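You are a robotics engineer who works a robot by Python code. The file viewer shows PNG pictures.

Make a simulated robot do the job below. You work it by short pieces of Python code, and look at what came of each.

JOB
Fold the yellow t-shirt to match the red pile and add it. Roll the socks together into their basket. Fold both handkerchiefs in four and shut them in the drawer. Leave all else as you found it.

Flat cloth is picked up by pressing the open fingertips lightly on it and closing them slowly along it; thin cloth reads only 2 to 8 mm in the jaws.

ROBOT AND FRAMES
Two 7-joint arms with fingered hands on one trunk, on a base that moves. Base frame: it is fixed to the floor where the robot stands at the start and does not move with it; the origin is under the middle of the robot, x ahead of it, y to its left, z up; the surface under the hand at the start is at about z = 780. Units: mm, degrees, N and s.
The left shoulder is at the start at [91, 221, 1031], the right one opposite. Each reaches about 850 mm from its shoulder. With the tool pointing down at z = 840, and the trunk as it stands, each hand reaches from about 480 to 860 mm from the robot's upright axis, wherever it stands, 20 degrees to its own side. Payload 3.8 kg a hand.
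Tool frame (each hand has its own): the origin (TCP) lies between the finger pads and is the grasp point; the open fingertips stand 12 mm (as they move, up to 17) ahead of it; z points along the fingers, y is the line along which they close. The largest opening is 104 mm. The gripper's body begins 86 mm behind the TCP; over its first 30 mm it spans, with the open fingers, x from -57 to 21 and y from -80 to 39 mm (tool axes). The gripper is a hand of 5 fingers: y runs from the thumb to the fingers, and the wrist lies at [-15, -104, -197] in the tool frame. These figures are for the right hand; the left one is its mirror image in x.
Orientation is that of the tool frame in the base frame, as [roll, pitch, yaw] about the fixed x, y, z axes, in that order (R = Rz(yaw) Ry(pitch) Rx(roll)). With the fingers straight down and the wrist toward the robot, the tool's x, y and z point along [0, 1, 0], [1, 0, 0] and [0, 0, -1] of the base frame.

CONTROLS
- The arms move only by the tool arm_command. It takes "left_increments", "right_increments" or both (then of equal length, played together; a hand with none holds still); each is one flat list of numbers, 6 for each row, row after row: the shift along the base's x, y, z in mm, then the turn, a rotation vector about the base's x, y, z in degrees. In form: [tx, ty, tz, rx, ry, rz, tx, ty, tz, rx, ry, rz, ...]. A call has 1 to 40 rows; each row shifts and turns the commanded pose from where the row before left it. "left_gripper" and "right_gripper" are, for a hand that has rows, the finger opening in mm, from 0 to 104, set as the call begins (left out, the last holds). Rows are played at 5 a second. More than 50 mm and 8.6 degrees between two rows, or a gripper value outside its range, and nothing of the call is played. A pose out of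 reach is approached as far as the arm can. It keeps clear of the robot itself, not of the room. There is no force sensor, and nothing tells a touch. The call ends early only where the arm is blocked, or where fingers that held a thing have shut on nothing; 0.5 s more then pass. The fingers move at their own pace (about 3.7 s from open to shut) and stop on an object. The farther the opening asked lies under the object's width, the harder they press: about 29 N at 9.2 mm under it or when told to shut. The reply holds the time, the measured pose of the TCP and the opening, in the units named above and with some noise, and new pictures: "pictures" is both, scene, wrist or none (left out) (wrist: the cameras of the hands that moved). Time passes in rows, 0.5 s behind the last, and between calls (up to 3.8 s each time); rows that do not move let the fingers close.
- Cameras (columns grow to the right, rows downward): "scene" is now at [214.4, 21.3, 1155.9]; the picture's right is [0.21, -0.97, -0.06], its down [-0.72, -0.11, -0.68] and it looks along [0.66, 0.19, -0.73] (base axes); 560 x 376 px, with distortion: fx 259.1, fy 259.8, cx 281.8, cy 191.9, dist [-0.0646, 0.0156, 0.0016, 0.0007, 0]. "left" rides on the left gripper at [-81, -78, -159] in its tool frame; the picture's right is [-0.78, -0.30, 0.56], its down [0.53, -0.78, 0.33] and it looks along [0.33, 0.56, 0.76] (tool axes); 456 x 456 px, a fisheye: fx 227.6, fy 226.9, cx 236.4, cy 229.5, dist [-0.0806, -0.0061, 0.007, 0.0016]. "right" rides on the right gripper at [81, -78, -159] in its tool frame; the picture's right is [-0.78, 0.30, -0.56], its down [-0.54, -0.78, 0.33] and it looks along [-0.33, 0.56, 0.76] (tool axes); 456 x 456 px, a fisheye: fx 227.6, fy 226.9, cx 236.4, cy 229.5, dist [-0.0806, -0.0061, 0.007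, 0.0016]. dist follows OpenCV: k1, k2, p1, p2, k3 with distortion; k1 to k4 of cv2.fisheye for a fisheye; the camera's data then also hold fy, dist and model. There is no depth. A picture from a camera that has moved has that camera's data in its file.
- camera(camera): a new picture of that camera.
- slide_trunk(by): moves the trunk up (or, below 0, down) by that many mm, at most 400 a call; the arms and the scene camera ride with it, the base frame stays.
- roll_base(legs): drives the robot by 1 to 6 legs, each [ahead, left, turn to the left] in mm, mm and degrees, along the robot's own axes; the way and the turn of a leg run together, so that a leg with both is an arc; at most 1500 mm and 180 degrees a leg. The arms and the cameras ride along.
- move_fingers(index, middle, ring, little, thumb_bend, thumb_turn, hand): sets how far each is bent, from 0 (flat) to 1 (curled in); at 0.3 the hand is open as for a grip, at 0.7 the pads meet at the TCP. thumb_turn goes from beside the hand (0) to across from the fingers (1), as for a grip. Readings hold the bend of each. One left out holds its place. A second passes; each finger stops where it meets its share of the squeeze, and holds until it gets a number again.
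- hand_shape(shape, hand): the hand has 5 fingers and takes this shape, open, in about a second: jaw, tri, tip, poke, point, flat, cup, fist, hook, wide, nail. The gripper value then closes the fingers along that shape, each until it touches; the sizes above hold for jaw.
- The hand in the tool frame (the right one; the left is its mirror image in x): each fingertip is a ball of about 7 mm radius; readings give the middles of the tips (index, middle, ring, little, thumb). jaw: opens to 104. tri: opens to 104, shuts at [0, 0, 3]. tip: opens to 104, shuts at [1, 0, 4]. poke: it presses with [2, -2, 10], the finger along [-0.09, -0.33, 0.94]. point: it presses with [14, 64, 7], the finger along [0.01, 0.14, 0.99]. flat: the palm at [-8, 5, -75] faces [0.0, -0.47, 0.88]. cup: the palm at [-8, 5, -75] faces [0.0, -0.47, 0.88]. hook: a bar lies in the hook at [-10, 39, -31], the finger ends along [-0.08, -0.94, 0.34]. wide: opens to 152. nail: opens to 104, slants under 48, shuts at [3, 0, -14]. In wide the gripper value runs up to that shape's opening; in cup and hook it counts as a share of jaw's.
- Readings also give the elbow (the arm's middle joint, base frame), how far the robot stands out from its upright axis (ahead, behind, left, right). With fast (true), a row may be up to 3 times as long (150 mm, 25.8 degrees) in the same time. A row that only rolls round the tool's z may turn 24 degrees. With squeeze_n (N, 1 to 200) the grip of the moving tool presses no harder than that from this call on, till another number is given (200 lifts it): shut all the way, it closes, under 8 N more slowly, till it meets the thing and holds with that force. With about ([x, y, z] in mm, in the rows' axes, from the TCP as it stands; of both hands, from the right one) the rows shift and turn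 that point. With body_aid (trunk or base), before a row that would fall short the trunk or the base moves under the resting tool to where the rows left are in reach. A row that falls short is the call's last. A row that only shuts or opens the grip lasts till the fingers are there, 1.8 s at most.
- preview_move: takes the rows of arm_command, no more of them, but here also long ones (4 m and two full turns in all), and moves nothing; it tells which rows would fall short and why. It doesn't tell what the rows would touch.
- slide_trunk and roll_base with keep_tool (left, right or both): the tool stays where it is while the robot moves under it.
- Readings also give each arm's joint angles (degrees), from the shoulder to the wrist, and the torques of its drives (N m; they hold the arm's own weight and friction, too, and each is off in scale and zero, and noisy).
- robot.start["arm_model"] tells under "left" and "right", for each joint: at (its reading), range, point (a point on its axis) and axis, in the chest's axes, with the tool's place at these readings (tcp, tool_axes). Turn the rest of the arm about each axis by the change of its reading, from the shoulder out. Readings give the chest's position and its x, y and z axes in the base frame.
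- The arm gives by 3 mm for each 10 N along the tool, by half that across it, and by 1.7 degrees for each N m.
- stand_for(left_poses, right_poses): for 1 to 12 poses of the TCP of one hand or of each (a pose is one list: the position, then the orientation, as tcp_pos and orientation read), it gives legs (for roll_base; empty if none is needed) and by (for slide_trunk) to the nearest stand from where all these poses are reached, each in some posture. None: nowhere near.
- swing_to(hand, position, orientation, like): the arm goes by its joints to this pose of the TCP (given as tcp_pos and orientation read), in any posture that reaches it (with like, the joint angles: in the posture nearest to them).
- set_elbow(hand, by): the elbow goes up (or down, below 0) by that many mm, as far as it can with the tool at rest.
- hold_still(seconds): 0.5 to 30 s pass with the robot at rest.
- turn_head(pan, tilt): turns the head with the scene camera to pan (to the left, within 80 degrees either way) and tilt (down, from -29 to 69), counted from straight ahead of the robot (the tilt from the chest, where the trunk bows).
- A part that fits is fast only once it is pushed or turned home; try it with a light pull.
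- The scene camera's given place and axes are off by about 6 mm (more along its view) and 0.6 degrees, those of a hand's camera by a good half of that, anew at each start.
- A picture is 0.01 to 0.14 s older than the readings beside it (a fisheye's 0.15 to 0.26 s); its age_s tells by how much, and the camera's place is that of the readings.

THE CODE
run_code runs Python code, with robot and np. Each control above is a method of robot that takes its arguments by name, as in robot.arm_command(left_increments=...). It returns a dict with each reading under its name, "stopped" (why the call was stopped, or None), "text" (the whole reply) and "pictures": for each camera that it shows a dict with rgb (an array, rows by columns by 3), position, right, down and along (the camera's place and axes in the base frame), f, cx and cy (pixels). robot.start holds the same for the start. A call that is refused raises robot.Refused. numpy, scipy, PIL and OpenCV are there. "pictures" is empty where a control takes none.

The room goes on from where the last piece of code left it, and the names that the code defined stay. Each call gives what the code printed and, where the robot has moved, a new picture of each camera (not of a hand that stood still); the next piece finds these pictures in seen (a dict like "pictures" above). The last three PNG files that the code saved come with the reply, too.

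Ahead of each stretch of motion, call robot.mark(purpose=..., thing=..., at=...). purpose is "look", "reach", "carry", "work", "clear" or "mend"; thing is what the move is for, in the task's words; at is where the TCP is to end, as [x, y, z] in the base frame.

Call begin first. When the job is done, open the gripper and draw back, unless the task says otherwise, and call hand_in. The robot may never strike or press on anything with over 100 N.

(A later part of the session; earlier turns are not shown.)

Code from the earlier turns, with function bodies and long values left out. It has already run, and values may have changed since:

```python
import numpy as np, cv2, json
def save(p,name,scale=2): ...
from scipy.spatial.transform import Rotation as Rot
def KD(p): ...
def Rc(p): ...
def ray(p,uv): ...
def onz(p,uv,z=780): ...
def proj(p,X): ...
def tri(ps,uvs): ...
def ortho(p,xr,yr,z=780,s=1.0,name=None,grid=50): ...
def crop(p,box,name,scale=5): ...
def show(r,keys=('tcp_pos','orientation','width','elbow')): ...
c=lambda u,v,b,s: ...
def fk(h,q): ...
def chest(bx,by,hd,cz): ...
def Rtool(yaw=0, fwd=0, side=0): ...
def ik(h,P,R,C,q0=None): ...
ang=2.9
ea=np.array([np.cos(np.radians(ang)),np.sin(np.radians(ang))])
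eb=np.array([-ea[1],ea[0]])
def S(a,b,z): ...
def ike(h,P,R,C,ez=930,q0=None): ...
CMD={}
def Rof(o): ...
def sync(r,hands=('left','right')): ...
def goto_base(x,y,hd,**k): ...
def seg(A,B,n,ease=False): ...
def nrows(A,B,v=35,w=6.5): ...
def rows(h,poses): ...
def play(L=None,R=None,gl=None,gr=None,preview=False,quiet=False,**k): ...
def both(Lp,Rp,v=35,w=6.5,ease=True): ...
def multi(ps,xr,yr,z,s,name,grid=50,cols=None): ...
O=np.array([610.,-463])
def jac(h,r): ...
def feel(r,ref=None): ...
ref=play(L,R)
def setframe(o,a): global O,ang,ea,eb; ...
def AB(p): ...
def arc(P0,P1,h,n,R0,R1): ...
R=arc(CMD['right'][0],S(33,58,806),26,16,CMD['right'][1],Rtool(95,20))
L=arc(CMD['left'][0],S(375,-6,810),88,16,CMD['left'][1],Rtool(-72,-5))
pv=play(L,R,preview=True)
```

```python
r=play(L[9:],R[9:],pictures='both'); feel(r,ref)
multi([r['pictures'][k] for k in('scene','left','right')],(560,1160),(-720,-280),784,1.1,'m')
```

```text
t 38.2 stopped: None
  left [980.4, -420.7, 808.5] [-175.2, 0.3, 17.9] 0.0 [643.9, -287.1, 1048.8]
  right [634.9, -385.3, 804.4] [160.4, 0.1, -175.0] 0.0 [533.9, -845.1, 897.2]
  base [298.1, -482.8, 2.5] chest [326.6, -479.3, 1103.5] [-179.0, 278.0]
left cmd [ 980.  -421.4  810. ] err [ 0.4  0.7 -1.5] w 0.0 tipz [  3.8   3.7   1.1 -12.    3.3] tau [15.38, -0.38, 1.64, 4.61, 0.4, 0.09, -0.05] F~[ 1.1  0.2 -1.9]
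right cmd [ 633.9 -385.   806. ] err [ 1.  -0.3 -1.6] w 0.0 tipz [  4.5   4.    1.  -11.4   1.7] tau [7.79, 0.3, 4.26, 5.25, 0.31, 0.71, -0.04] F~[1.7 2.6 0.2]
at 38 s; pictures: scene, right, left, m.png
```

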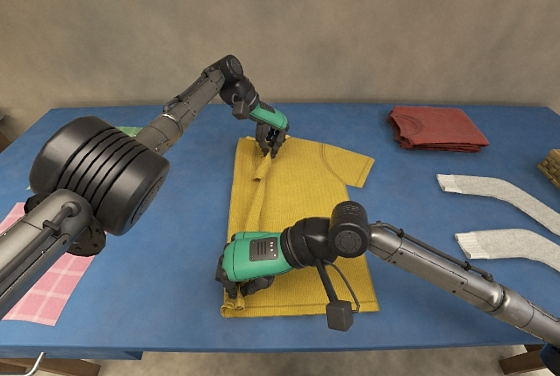

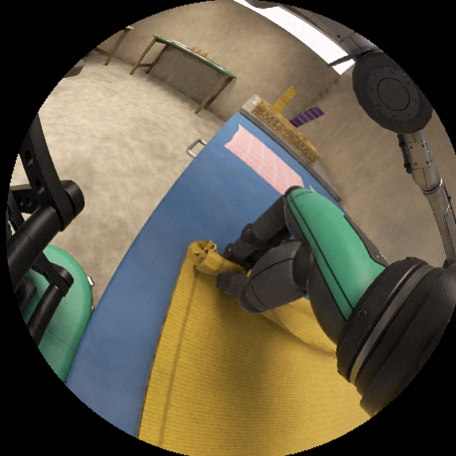

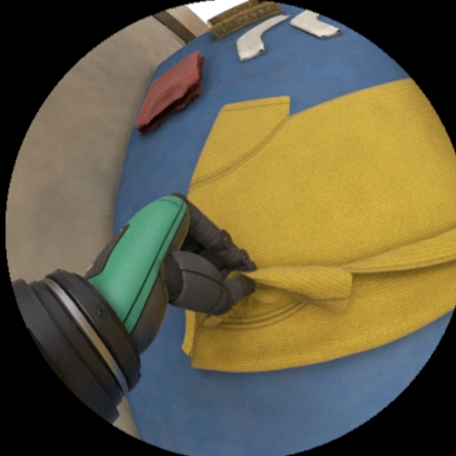

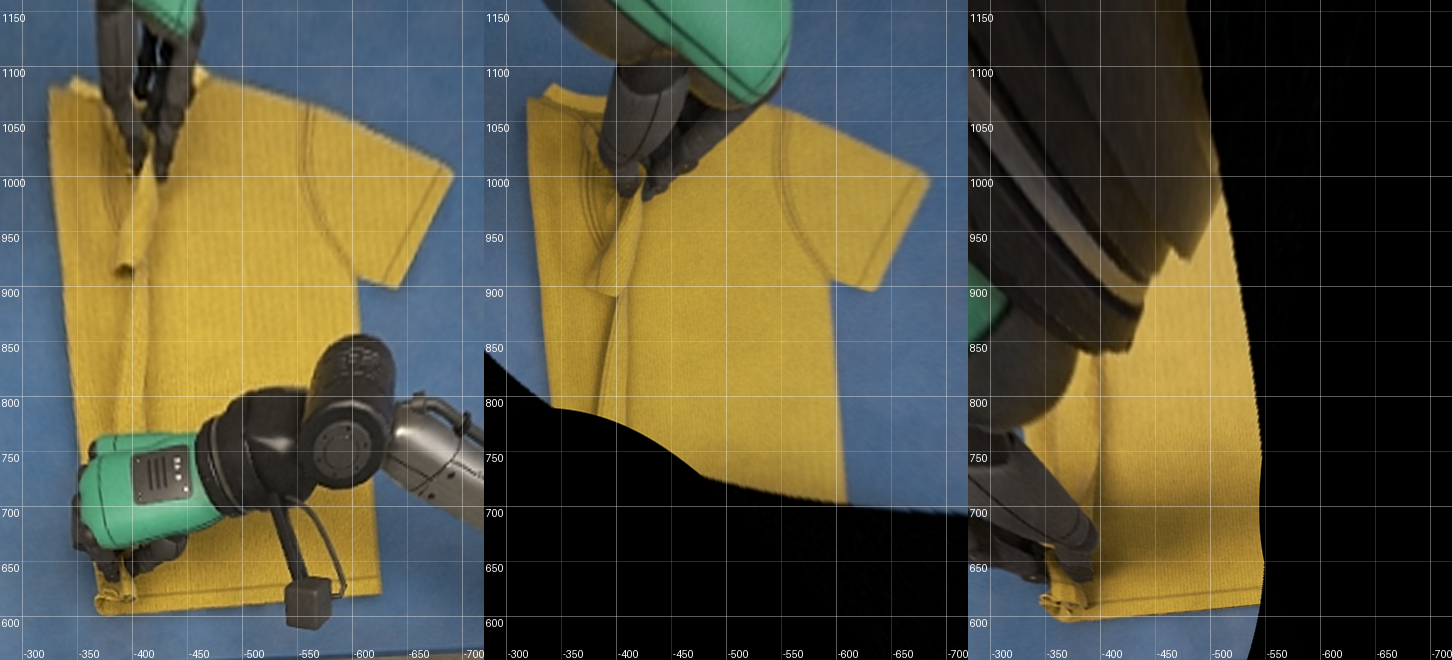

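```python
robot.mark(purpose='clear',thing='yellow t-shirt, left side',at=S(365,-75,830).tolist())
def path(h,wps):
    out=[];A=CMD[h]
    for P,Q,n in wps:
        B=(np.array(P,float),Q); out+=seg(A,B,n); A=B
    return out
L=path('left',[(S(375,-6,806),Rtool(-72,-4),2),(S(368,-40,803),Rtool(-62,0),5),(S(362,-72,803),Rtool(-55,0),4),(S(360,-82,835),Rtool(-52,0),2)])
R=path('right',[(S(33,58,805),Rtool(95,14),2),(S(33,22,803),Rtool(95,0),5),(S(33,-12,803),Rtool(95,0),4),(S(33,-25,835),Rtool(95,0),2)])
pv=play(L,R,preview=True)
if 'every row' in pv['text']:
    r=play(L,R,gl=40,gr=40,pictures='both'); feel(r,ref)
    multi([r['pictures'][k] for k in('scene','left','right')],(560,1160),(-720,-280),784,1.1,'m')
```

```text
every row is in reach
left fingertips at the last pose, as now bent (base frame): [[968.0, -504.0, 830.0], [981.0, -490.0, 830.0], [993.0, -481.0, 833.0], [1007.0, -473.0, 846.0], [966.0, -489.0, 831.0]]
right fingertips at the last pose, as now bent (base frame): [[634.0, -468.0, 830.0], [651.0, -467.0, 830.0], [668.0, -466.0, 833.0], [683.0, -463.0, 846.0], [641.0, -481.0, 832.0]]
t 41.3 stopped: None
  left [972.5, -497.7, 834.0] [179.9, 0.0, 37.8] 40.6 [630.1, -256.1, 988.9]
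  right [641.5, -468.2, 833.4] [-180.0, 0.0, -175.1] 40.6 [558.0, -869.1, 941.1]
  base [298.1, -482.8, 2.5] chest [326.6, -479.4, 1103.2] [-179.0, 278.0]
left cmd [ 971.1 -498.4  835. ] err [ 1.4  0.7 -1. ] w 40.6 tipz [  4.2   4.2  -0.5 -12.    2.4] tau [14.39, -2.5, 4.78, 3.93, 0.25, 0.59, -0.09] F~[-1.7  3.1  0.4]
right cmd [ 640.6 -467.8  835. ] err [ 0.9 -0.4 -1.6] w 40.6 tipz [  4.    4.8   1.7 -11.    2.8] tau [8.19, 1.87, 5.36, 3.65, 0.24, 0.68, -0.06] F~[0.  3.3 0.6]
at 41 s; pictures: scene, right, left, m.png
```

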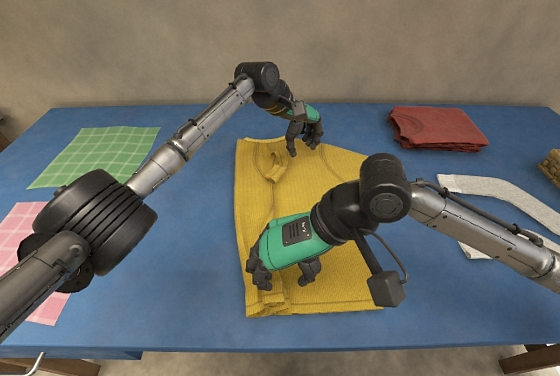

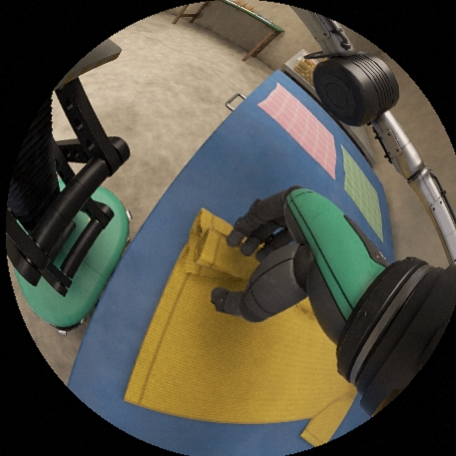

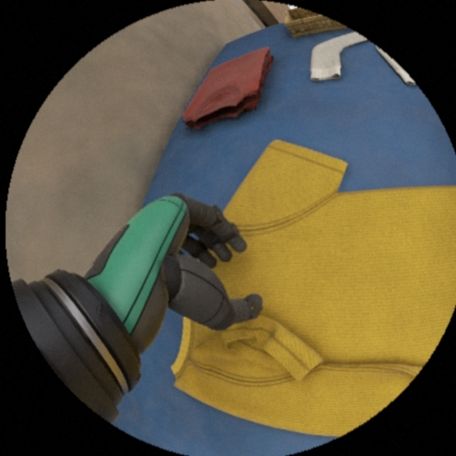

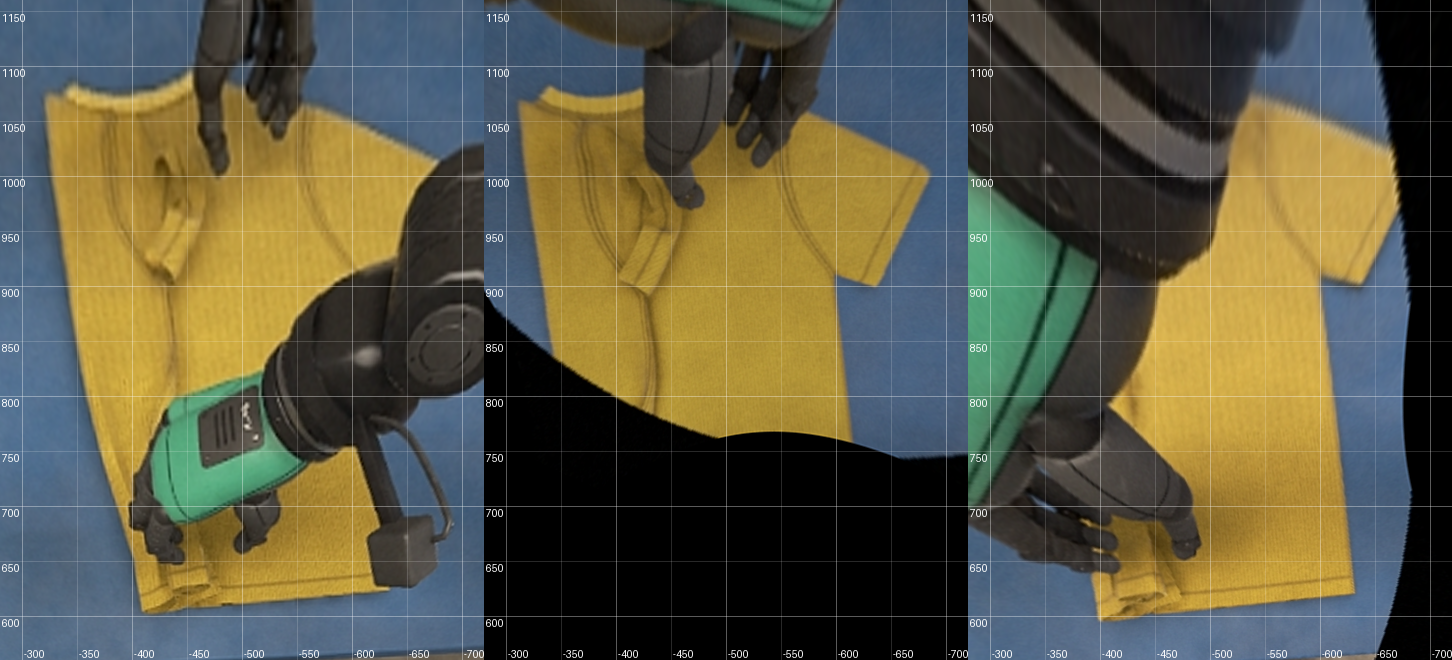

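```python
crop(seen['right'],(165,185,285,305),'c',7); crop(seen['scene'],(220,240,320,330),'c2',8); crop(seen['left'],(160,280,340,420),'c3',5)
```

```text
at 41 s; pictures: c.png, c2.png, c3.png
```

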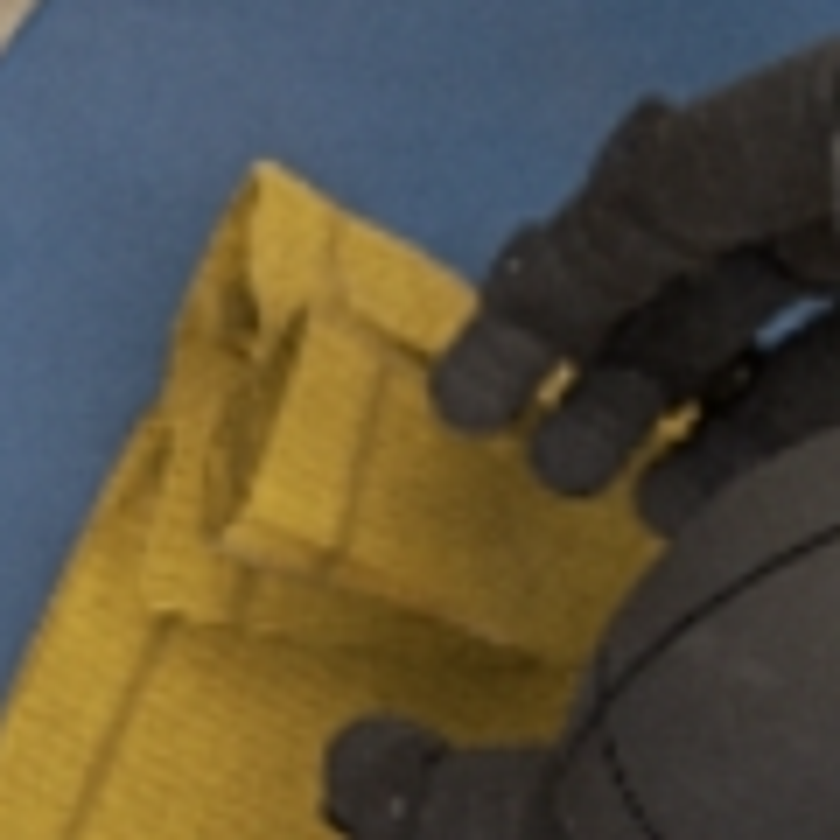

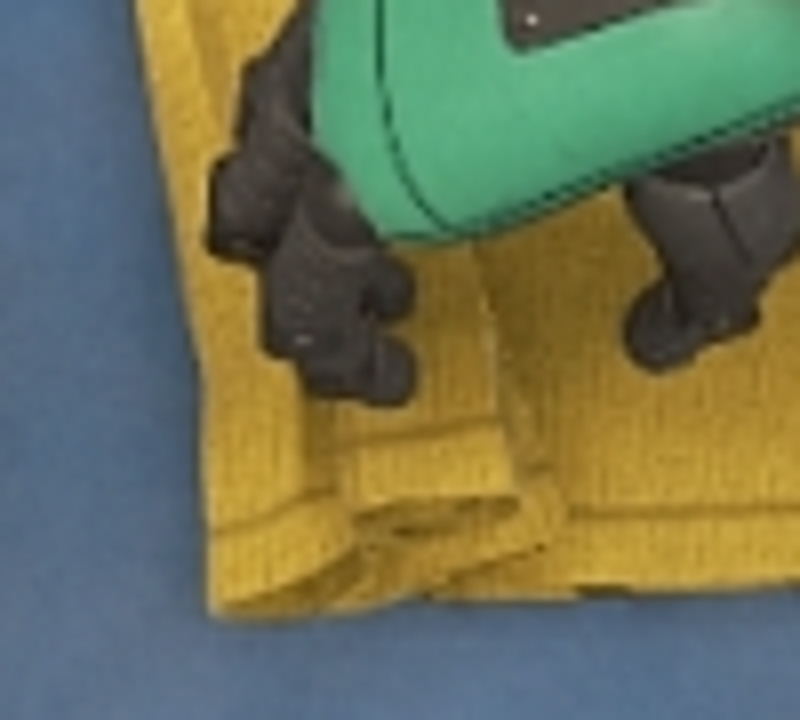

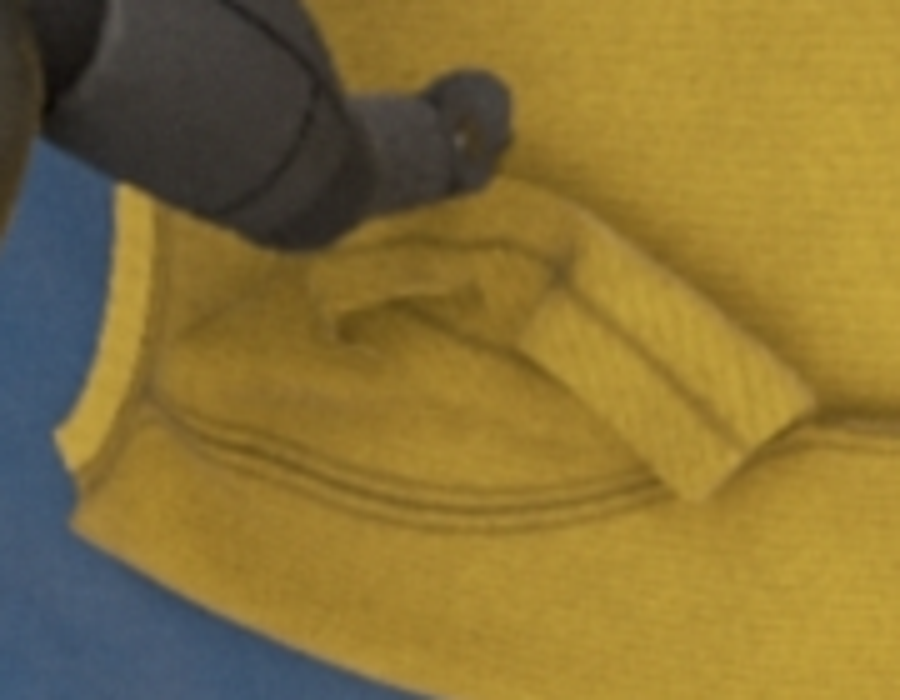

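```python
s6,r6,l6=seen['scene'],seen['right'],seen['left']
for nm,a,b in[('top right',(284.3,301.6),(196,262.4)),('top left',(263.3,304),(208.8,228)),('fold corner',(220+212/8-.5,240+615/8-.5),(165+262/7-.5,185+160/7-.5)),('stitch top R',(220+500/8-.5,240+425/8-.5),(165+340/7-.5,185+565/7-.5)),('stitch body',(220+570/8-.5,240+515/8-.5),(165+165/7-.5,185+622/7-.5))]:
    print(nm,tri([s6,r6],[a,b]),onz(r6,[b],790).round(),onz(r6,[b],800).round())
print(onz(r6,[[124,402]],781))
```

```text
top right (array([ 616.84974154, -471.34762432,  812.00868978]), [2.3, 2.3]) [[ 620. -462.  790.]] [[ 618. -467.  800.]]
top left (array([ 608.91912802, -439.72292724,  820.88479882]), [2.2, 2.2]) [[ 614. -420.  790.]] [[ 612. -427.  800.]]
fold corner (array([ 595.11280772, -413.39044078,  803.43177727]), [1.9, 1.9]) [[ 595. -404.  790.]] [[ 594. -412.  800.]]
stitch top R (array([ 629.45854197, -466.95373839,  817.85445931]), [1.5, 1.5]) [[ 638. -454.  790.]] [[ 634. -459.  800.]]
stitch body (array([ 616.96746154, -481.56260899,  804.02573819]), [1.9, 1.9]) [[ 619. -477.  790.]] [[ 616. -481.  800.]]
[[ 622.74202885 -633.33878019  781.        ]]
at 41 s; pictures: none, as the robot has not moved
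```

```python
robot.mark(purpose='mend',thing='yellow t-shirt, pleated left hem corner',at=[632,-438,805])
L=path('left',[((930,-400,900),Rtool(-55,0),8)])
R=path('right',[((632,-438,826),Rtool(95,1),4),((632,-438,812),Rtool(95,1),4)])
ref=play(L,R,gr=22); feel(ref)
r=play(None,path('right',[((632,-438,806),Rtool(95,1),2)]),pictures='wrist',quiet=True); feel(r,ref)
crop(r['pictures']['right'],(165,185,285,305),'c',7)
```

```text
t 43.3 stopped: None
  left [931.4, -399.5, 899.3] [179.5, 0.0, 34.7] 40.3 [609.1, -162.0, 980.0]
  right [632.7, -439.0, 810.4] [179.1, -0.1, -175.2] 20.3 [561.0, -849.1, 925.1]
  base [298.1, -482.8, 2.5] chest [326.9, -479.3, 1103.0] [-179.0, 278.0]
left cmd [ 930. -400.  900.] err [ 1.4  0.5 -0.7] w 40.3 tipz [  4.2   4.2  -0.5 -12.    2.4] tau [13.75, -1.08, 5.96, 3.25, 0.26, 0.47, -0.02] 
right cmd [ 632. -438.  812.] err [ 0.7 -1.  -1.6] w 20.3 tipz [  4.    3.9  -0.2 -11.8   1.9] tau [8.61, 1.1, 5.19, 4.55, 0.11, 0.7, -0.03] 
left cmd [ 930. -400.  900.] err [ 1.8  0.2 -0.9] w 40.3 tipz [  4.2   4.2  -0.5 -12.    2.4] tau [13.03, -0.84, 6.07, 3.44, 0.22, 0.55, 0.01] F~[-0.4  0.2  0.7]
right cmd [ 632. -438.  806.] err [ 1.2 -0.4 -0.9] w 20.3 tipz [  4.    3.9  -0.2 -11.8   1.9] tau [7.85, 0.75, 5.07, 4.12, 0.08, 0.82, -0.12] F~[-0.2 -1.6  1.9]
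at 44 s; pictures: scene, right, left, c.png
```

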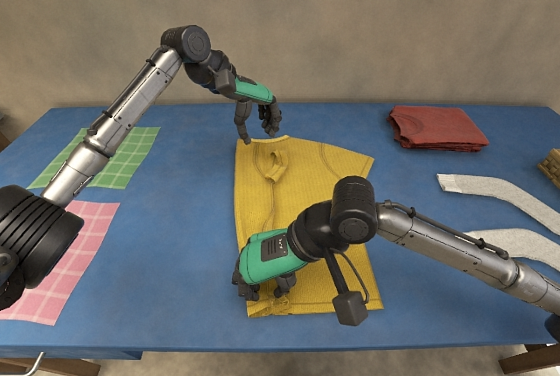

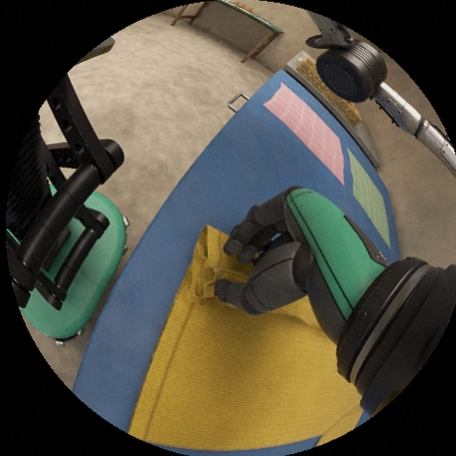

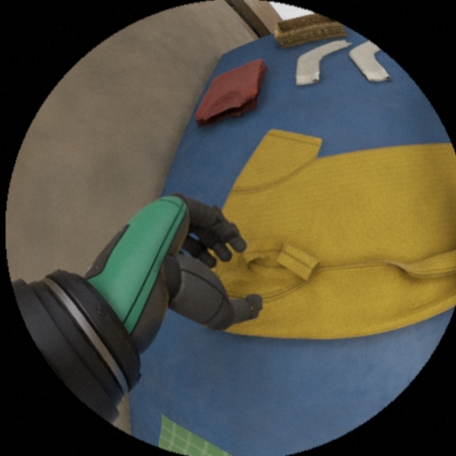

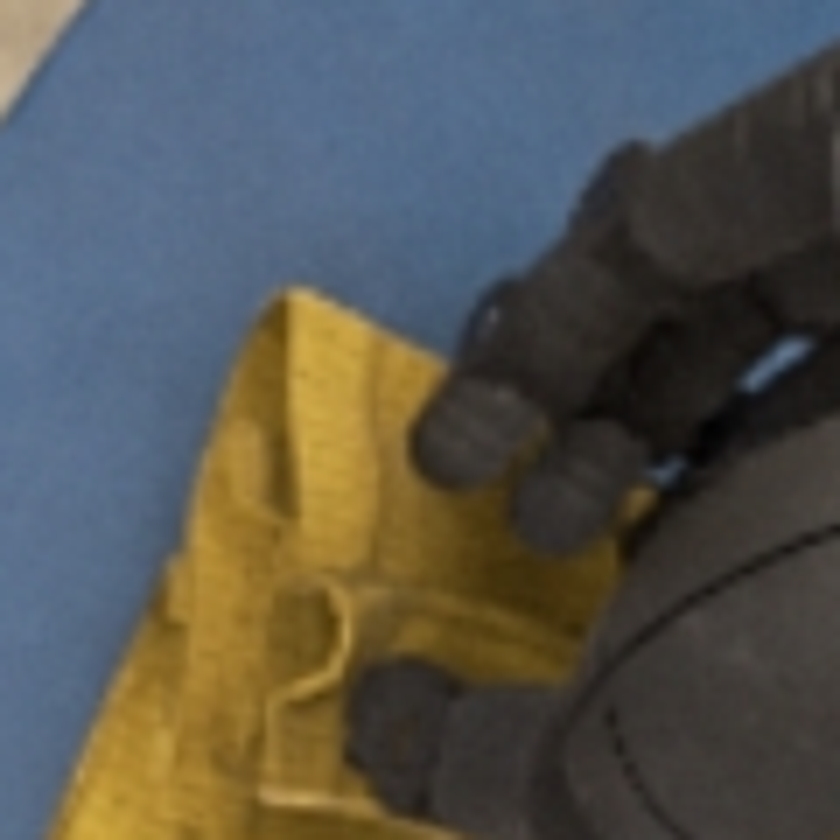

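```python
r=play(None,[CMD['right']]*5,gr=0,pictures='wrist',quiet=True); crop(r['pictures']['right'],(165,185,285,305),'c',7); print(r['right_fingertips'],r['right_width'])
r=play(None,path('right',[((632,-440,830),Rtool(95,1),3),((632,-420,868),Rtool(95,1),4)]),pictures='both'); 
crop(r['pictures']['right'],(135,165,315,345),'c2',5); crop(r['pictures']['scene'],(180,200,340,340),'c3',6)
```

```text
[[6.5, 4.1, 4.1], [-7.2, 2.4, 4.6], [-27.4, -0.2, -0.3], [-43.1, 1.4, -12.5], [1.8, -4.3, 3.3]] 0.0
t 48.4 stopped: None
  left [931.7, -399.8, 899.0] [179.6, 0.0, 34.8] 40.3 [610.1, -162.9, 980.9]
  right [633.2, -420.5, 866.0] [179.1, -0.1, -175.1] 0.0 [590.9, -825.0, 941.0]
  base [298.1, -482.8, 2.5] chest [327.0, -479.5, 1103.1] [-179.0, 278.0]
at 49 s; pictures: scene, right, c.png, c2.png, c3.png
```

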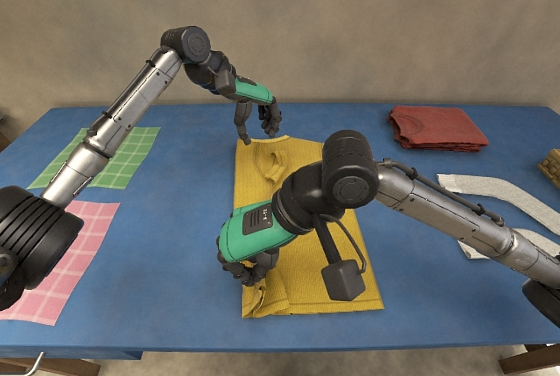

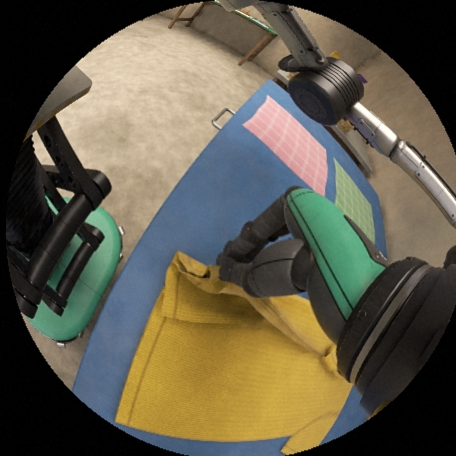

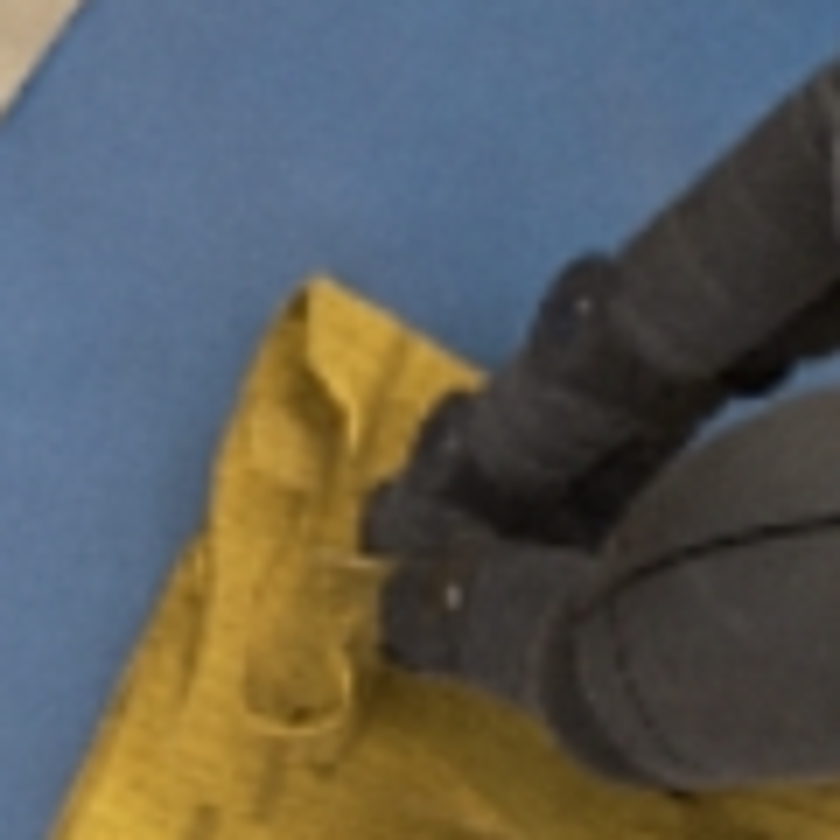

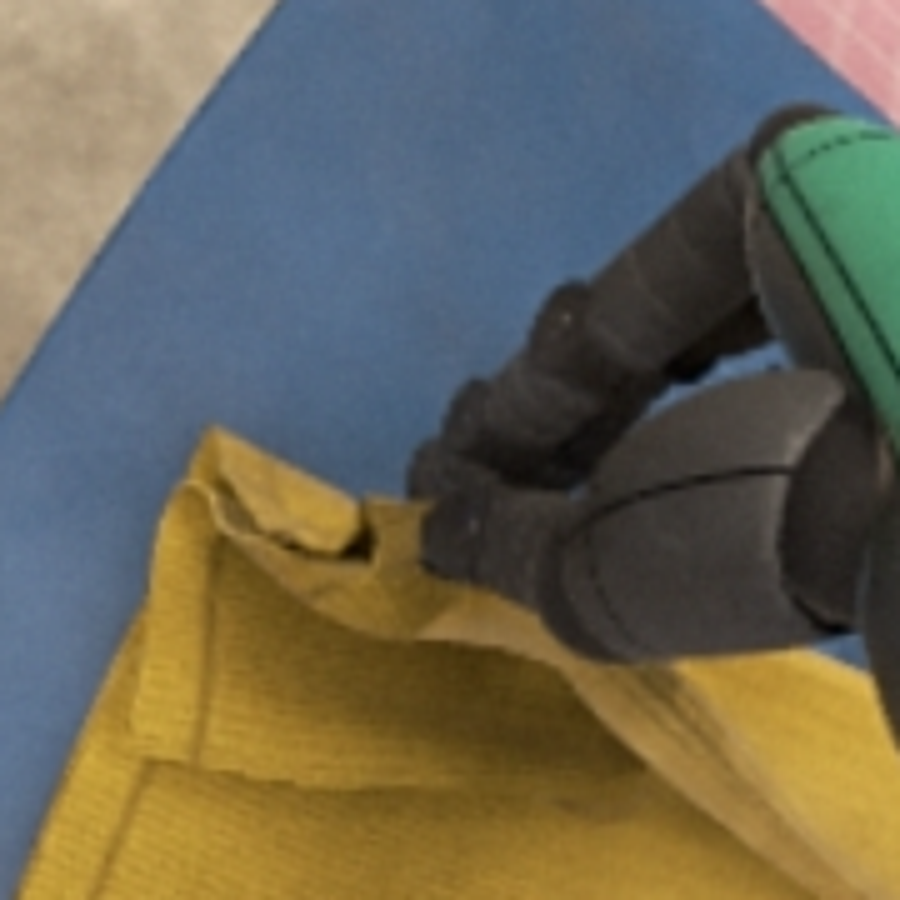

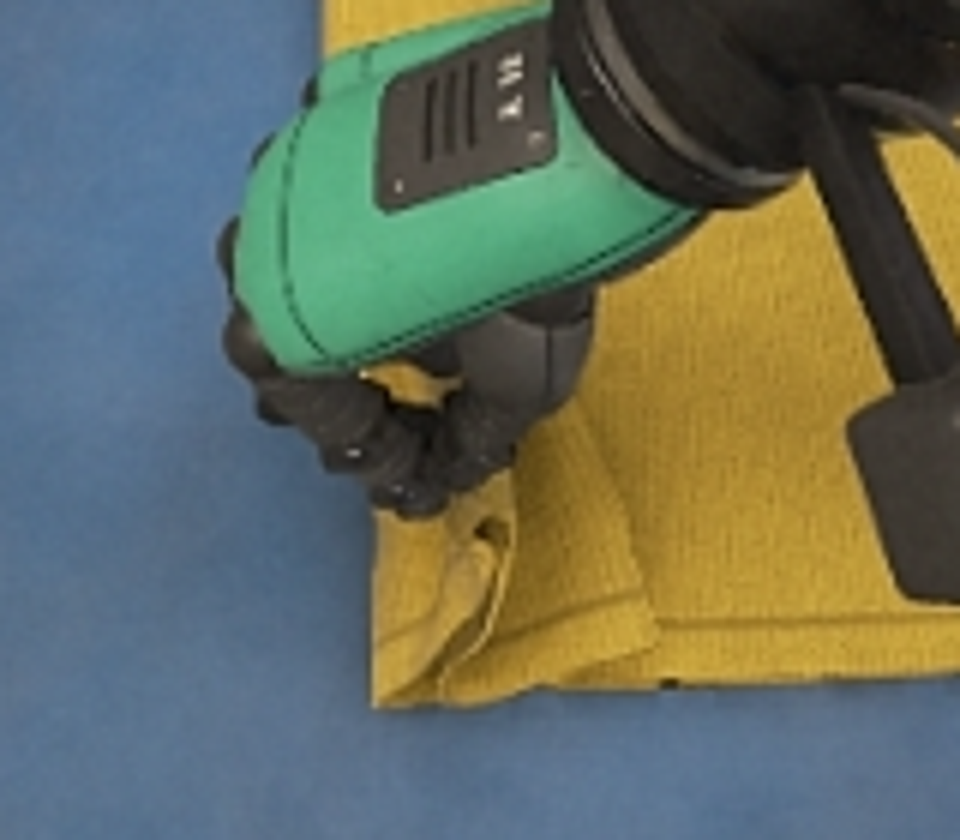

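```python
r=play(None,path('right',[(S(28,80,872),Rtool(95,1),3),(S(26,125,858),Rtool(95,1),3),(S(24,155,835),Rtool(95,1),3)]),pictures='both'); 
crop(r['pictures']['right'],(115,165,315,385),'c2',4); multi([r['pictures']['scene']],(560,1160),(-720,-220),784,1.5,'m')
```

```text
t 51.2 stopped: None
  left [931.4, -399.5, 898.7] [179.6, 0.0, 34.8] 40.3 [609.0, -162.0, 980.0]
  right [618.2, -289.7, 832.9] [179.1, -0.2, -175.1] 0.0 [616.2, -707.0, 927.2]
  base [298.1, -482.8, 2.5] chest [327.0, -479.6, 1103.1] [-179.0, 278.0]
at 51 s; pictures: scene, right, c2.png, m.png
```

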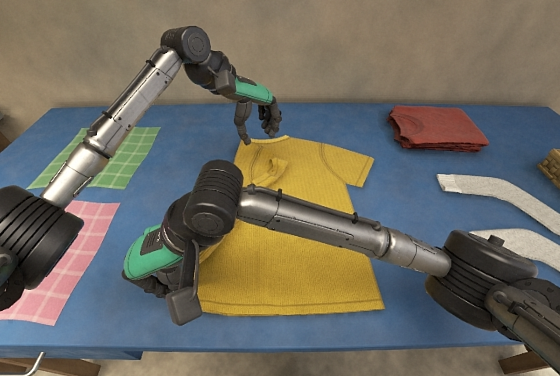

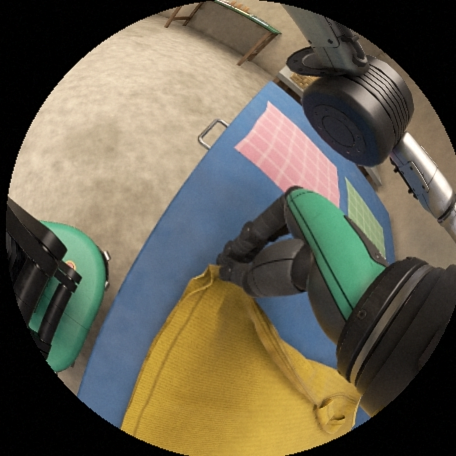

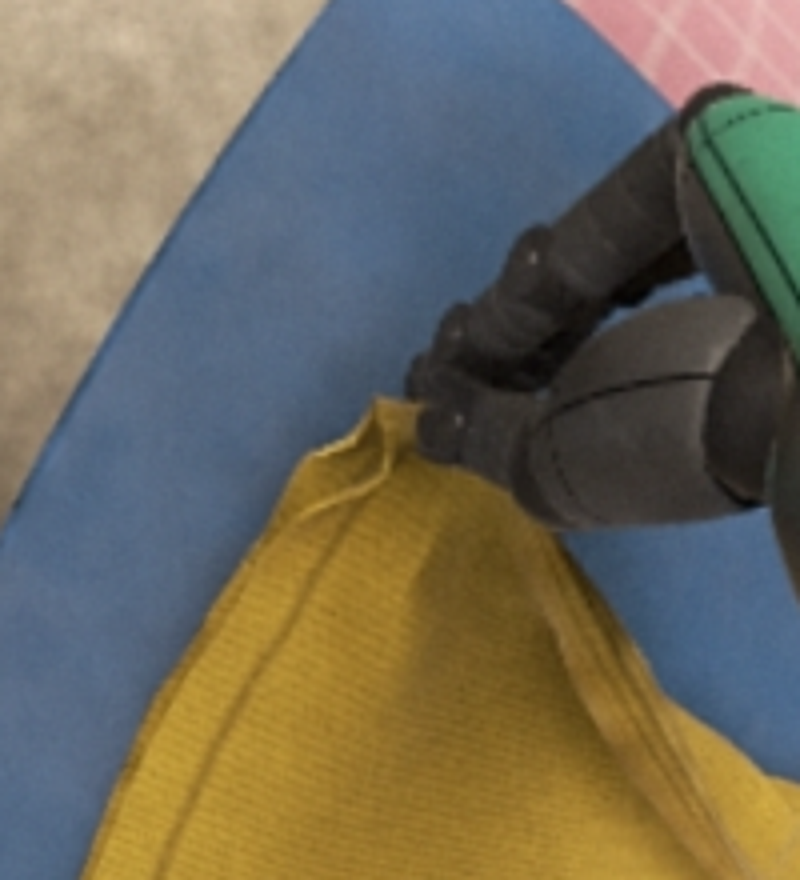

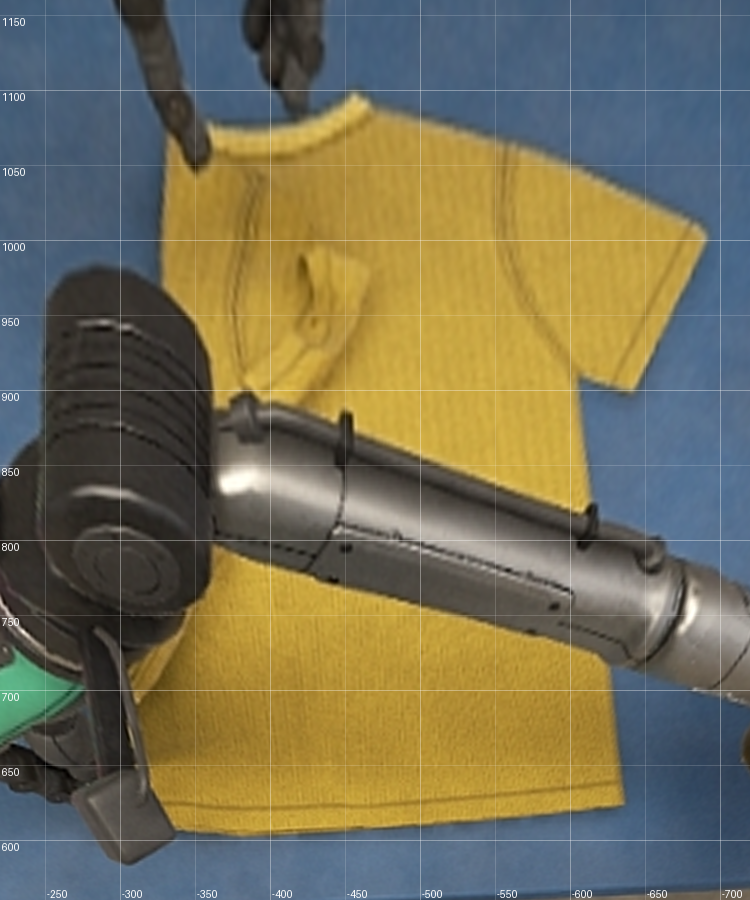

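```python
setframe([605.5,-454],5.8)
robot.mark(purpose='work',thing='yellow t-shirt, fold the left side in',at=S(20,15,800).tolist())
r=play(None,path('right',[(S(24,130,854),Rtool(95,1),2),(S(22,96,862),Rtool(95,4),2),(S(20,60,848),Rtool(95,10),2),(S(20,30,822),Rtool(95,16),3),(S(20,16,803),Rtool(95,18),3)]),pictures='both'); 
crop(r['pictures']['right'],(115,165,315,385),'c2',4); multi([r['pictures']['scene']],(560,1160),(-720,-220),784,1.5,'m')
```

```text
t 54.0 stopped: None
  left [931.2, -399.4, 898.8] [179.6, 0.0, 34.8] 40.3 [609.0, -162.0, 980.0]
  right [625.0, -436.2, 801.3] [162.2, 0.1, -175.1] 0.0 [511.0, -888.0, 917.1]
  base [298.1, -482.8, 2.5] chest [326.8, -479.5, 1103.1] [-179.0, 278.0]
at 54 s; pictures: scene, right, c2.png, m.png
```

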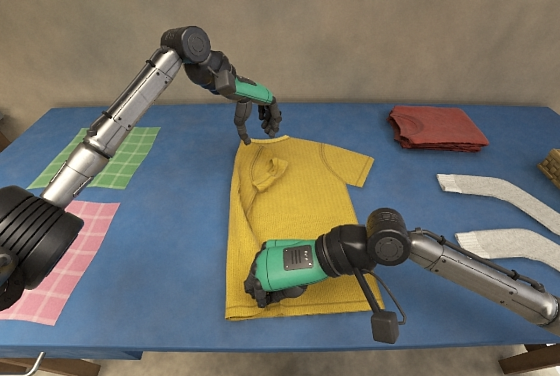

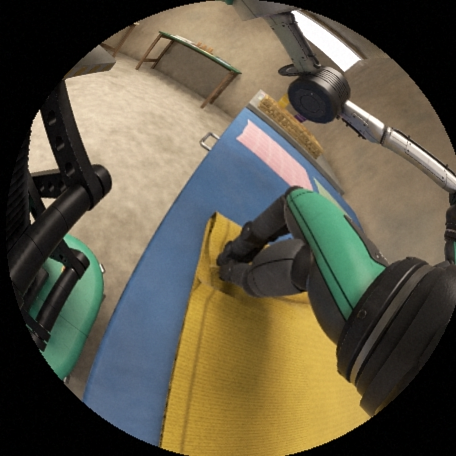

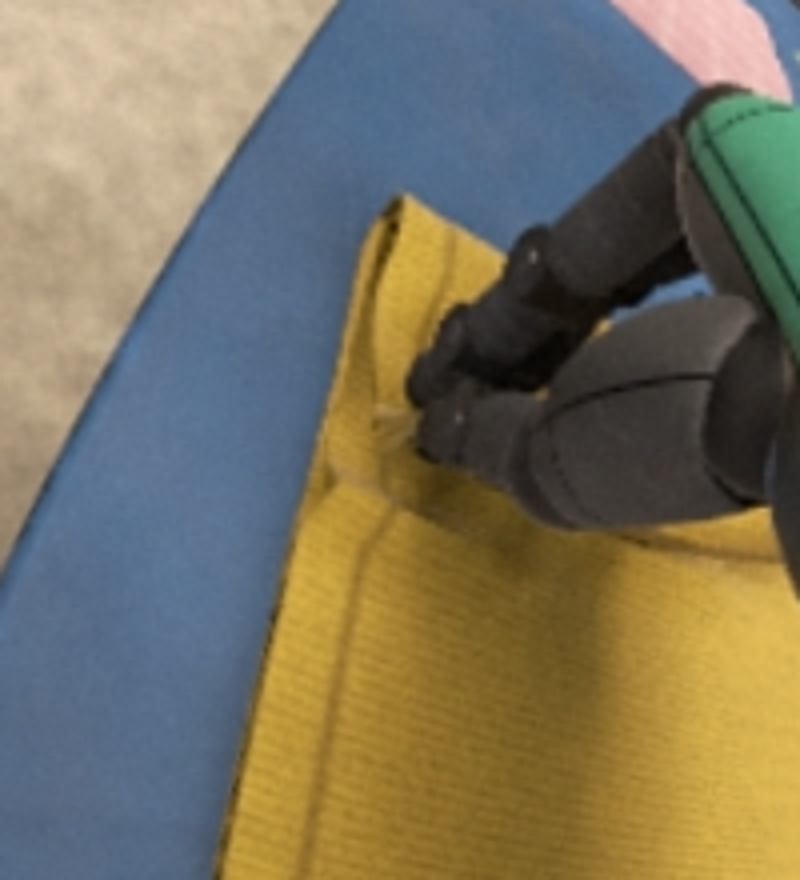

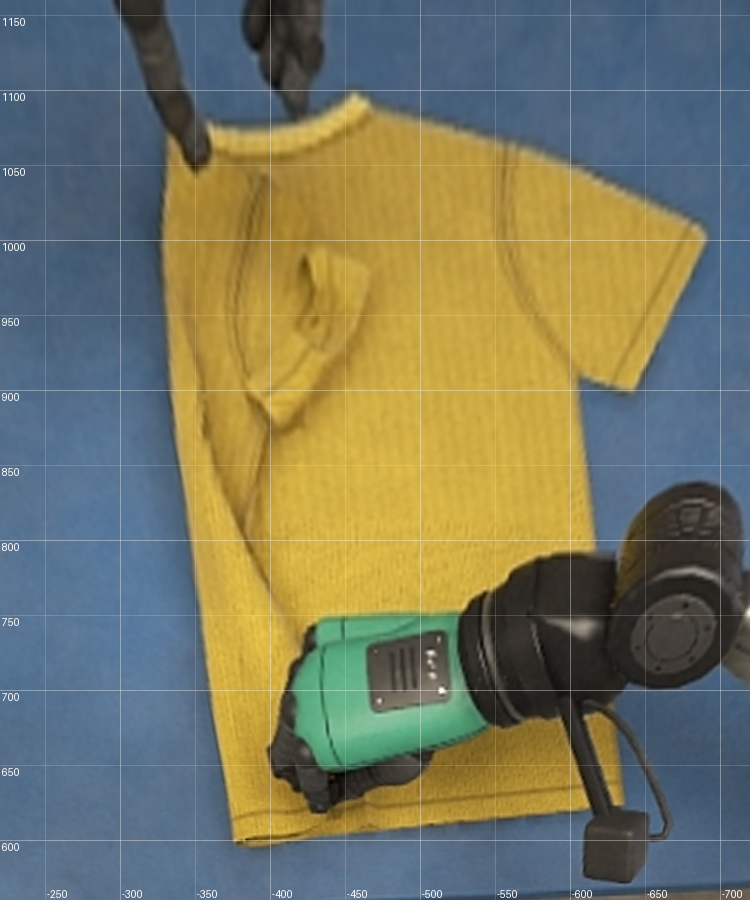

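```python
p=robot.camera(camera='left')['pictures']['left']; crop(p,(200,190,456,400),'c',4); crop(seen['scene'],(205,125,315,330),'c2',5)
```

```text
at 54 s; pictures: c.png, c2.png
```

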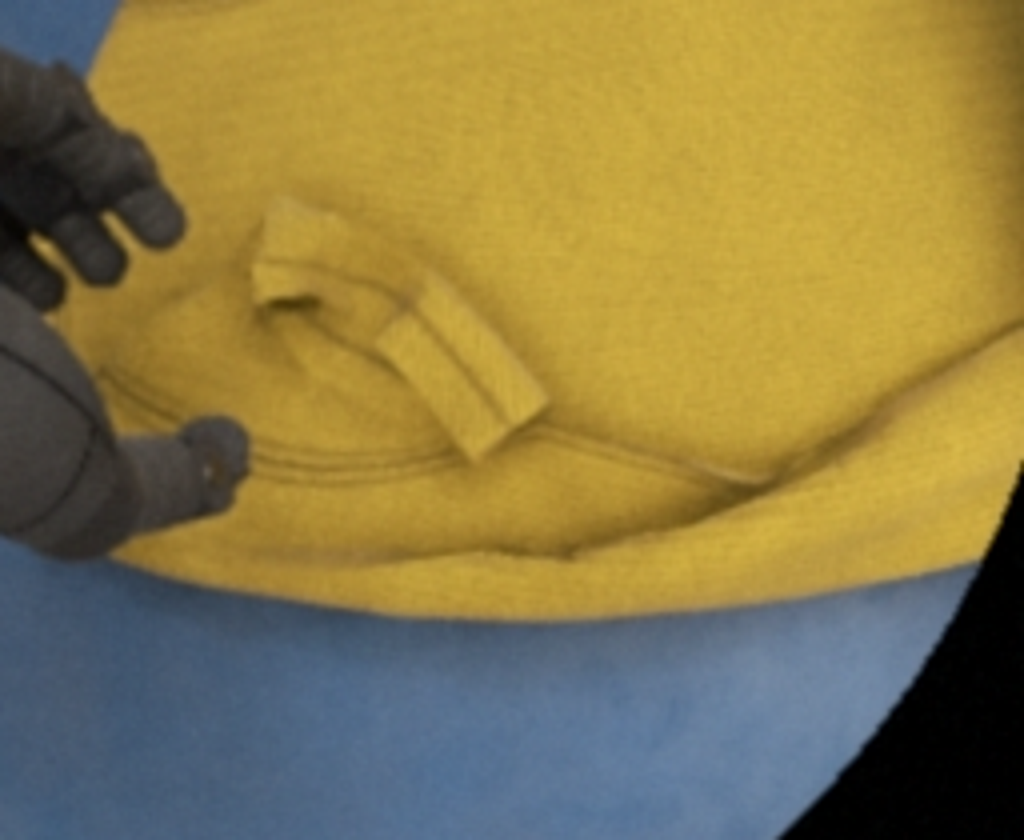

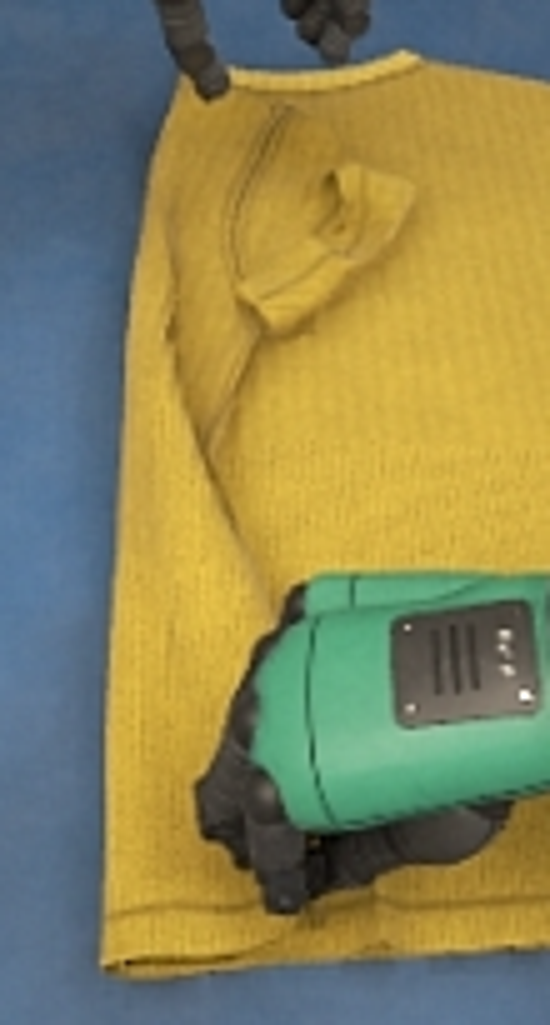

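```python
r=play(None,path('right',[(S(16,0,812),Rtool(95,18),2),(S(10,-24,806),Rtool(95,18),3)]),pictures='both'); 
p=robot.camera(camera='left')['pictures']['left']; crop(p,(200,190,456,400),'c',3)
crop(r['pictures']['right'],(115,165,315,385),'c2',4); multi([r['pictures']['scene']],(560,1160),(-720,-220),784,1.5,'m')
```

```text
t 55.8 stopped: None
  left [931.3, -399.4, 898.7] [179.6, 0.0, 34.8] 40.3 [609.0, -162.0, 980.0]
  right [618.5, -477.6, 804.7] [162.3, 0.2, -175.2] 0.0 [486.1, -921.9, 941.0]
  base [298.1, -482.8, 2.5] chest [326.9, -479.5, 1103.1] [-179.0, 278.0]
at 56 s; pictures: scene, right, c.png, c2.png, m.png
```

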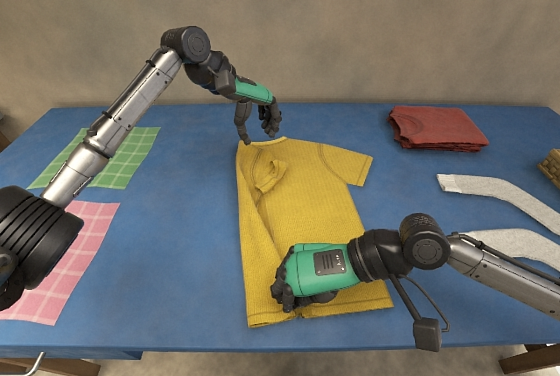

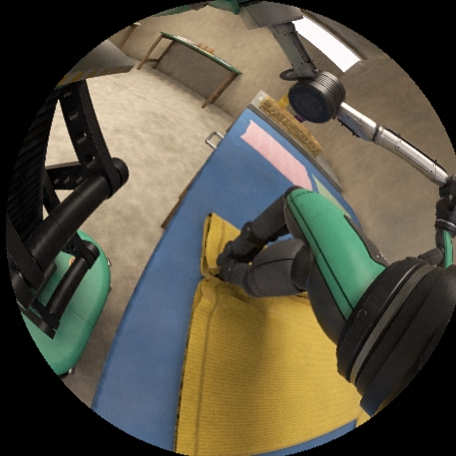

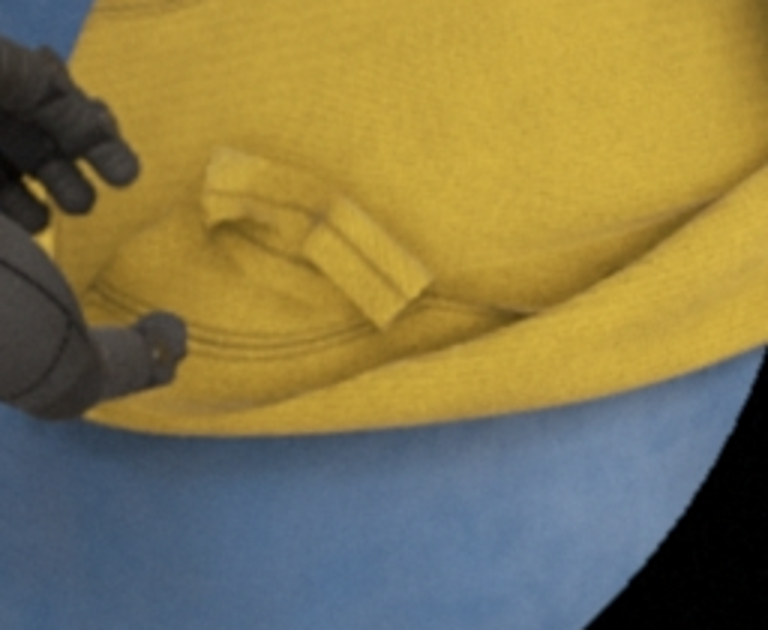

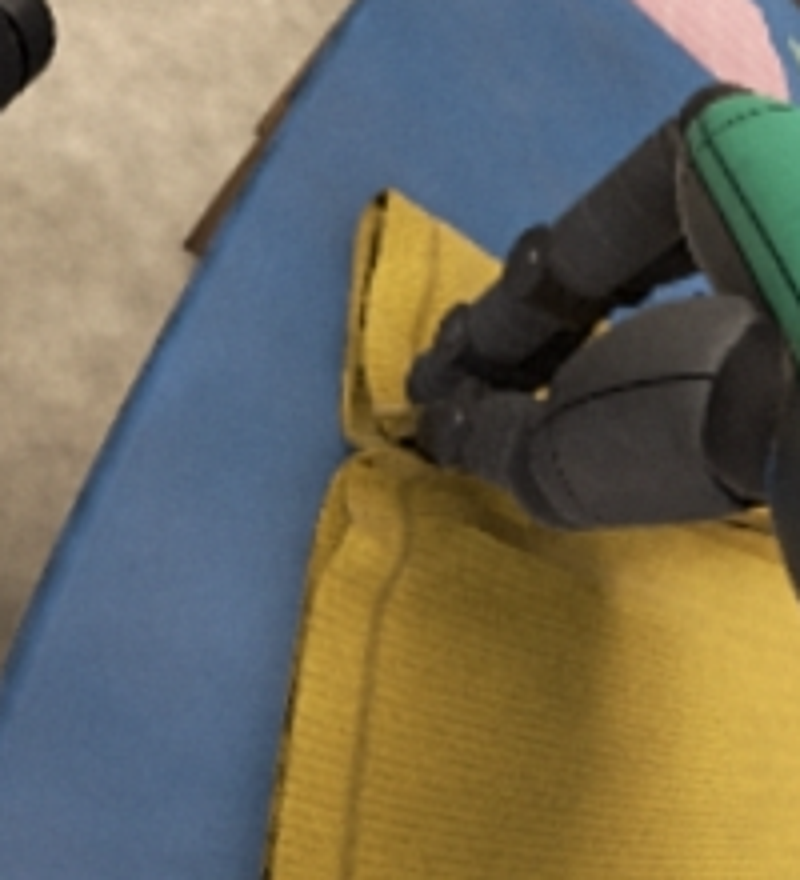

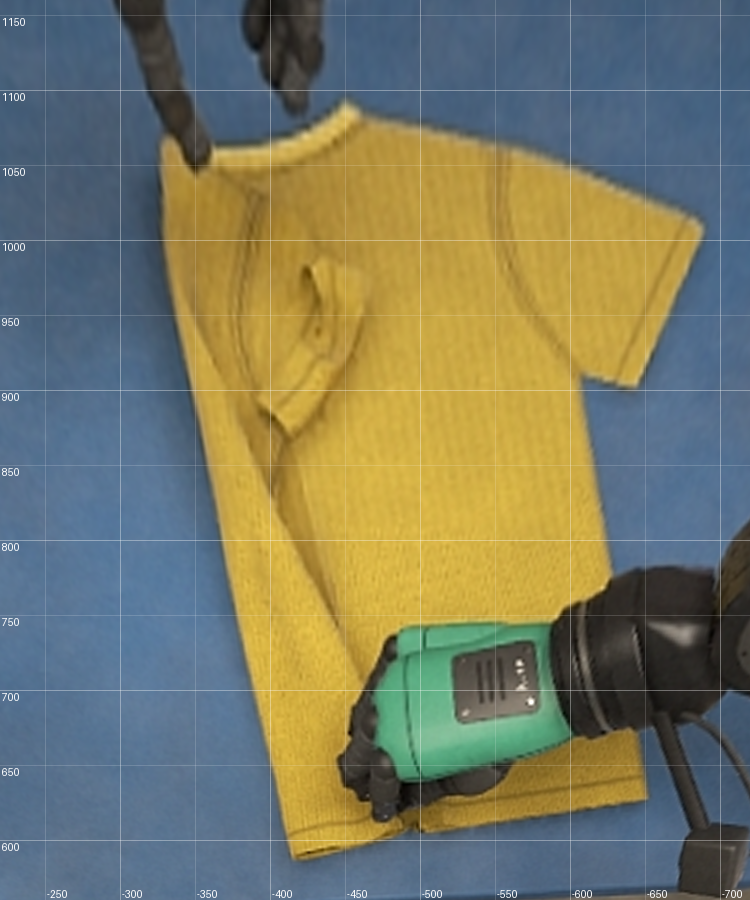

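```python
l7=p; s7=seen['scene']
crop(s7,(245,145,305,205),'c2',14); crop(l7,(250,220,370,320),'c',9)
multi([s7,l7],(850,1050),(-520,-340),797,3.5,'m',grid=20)
```

```text
at 56 s; pictures: c2.png, c.png, m.png
```

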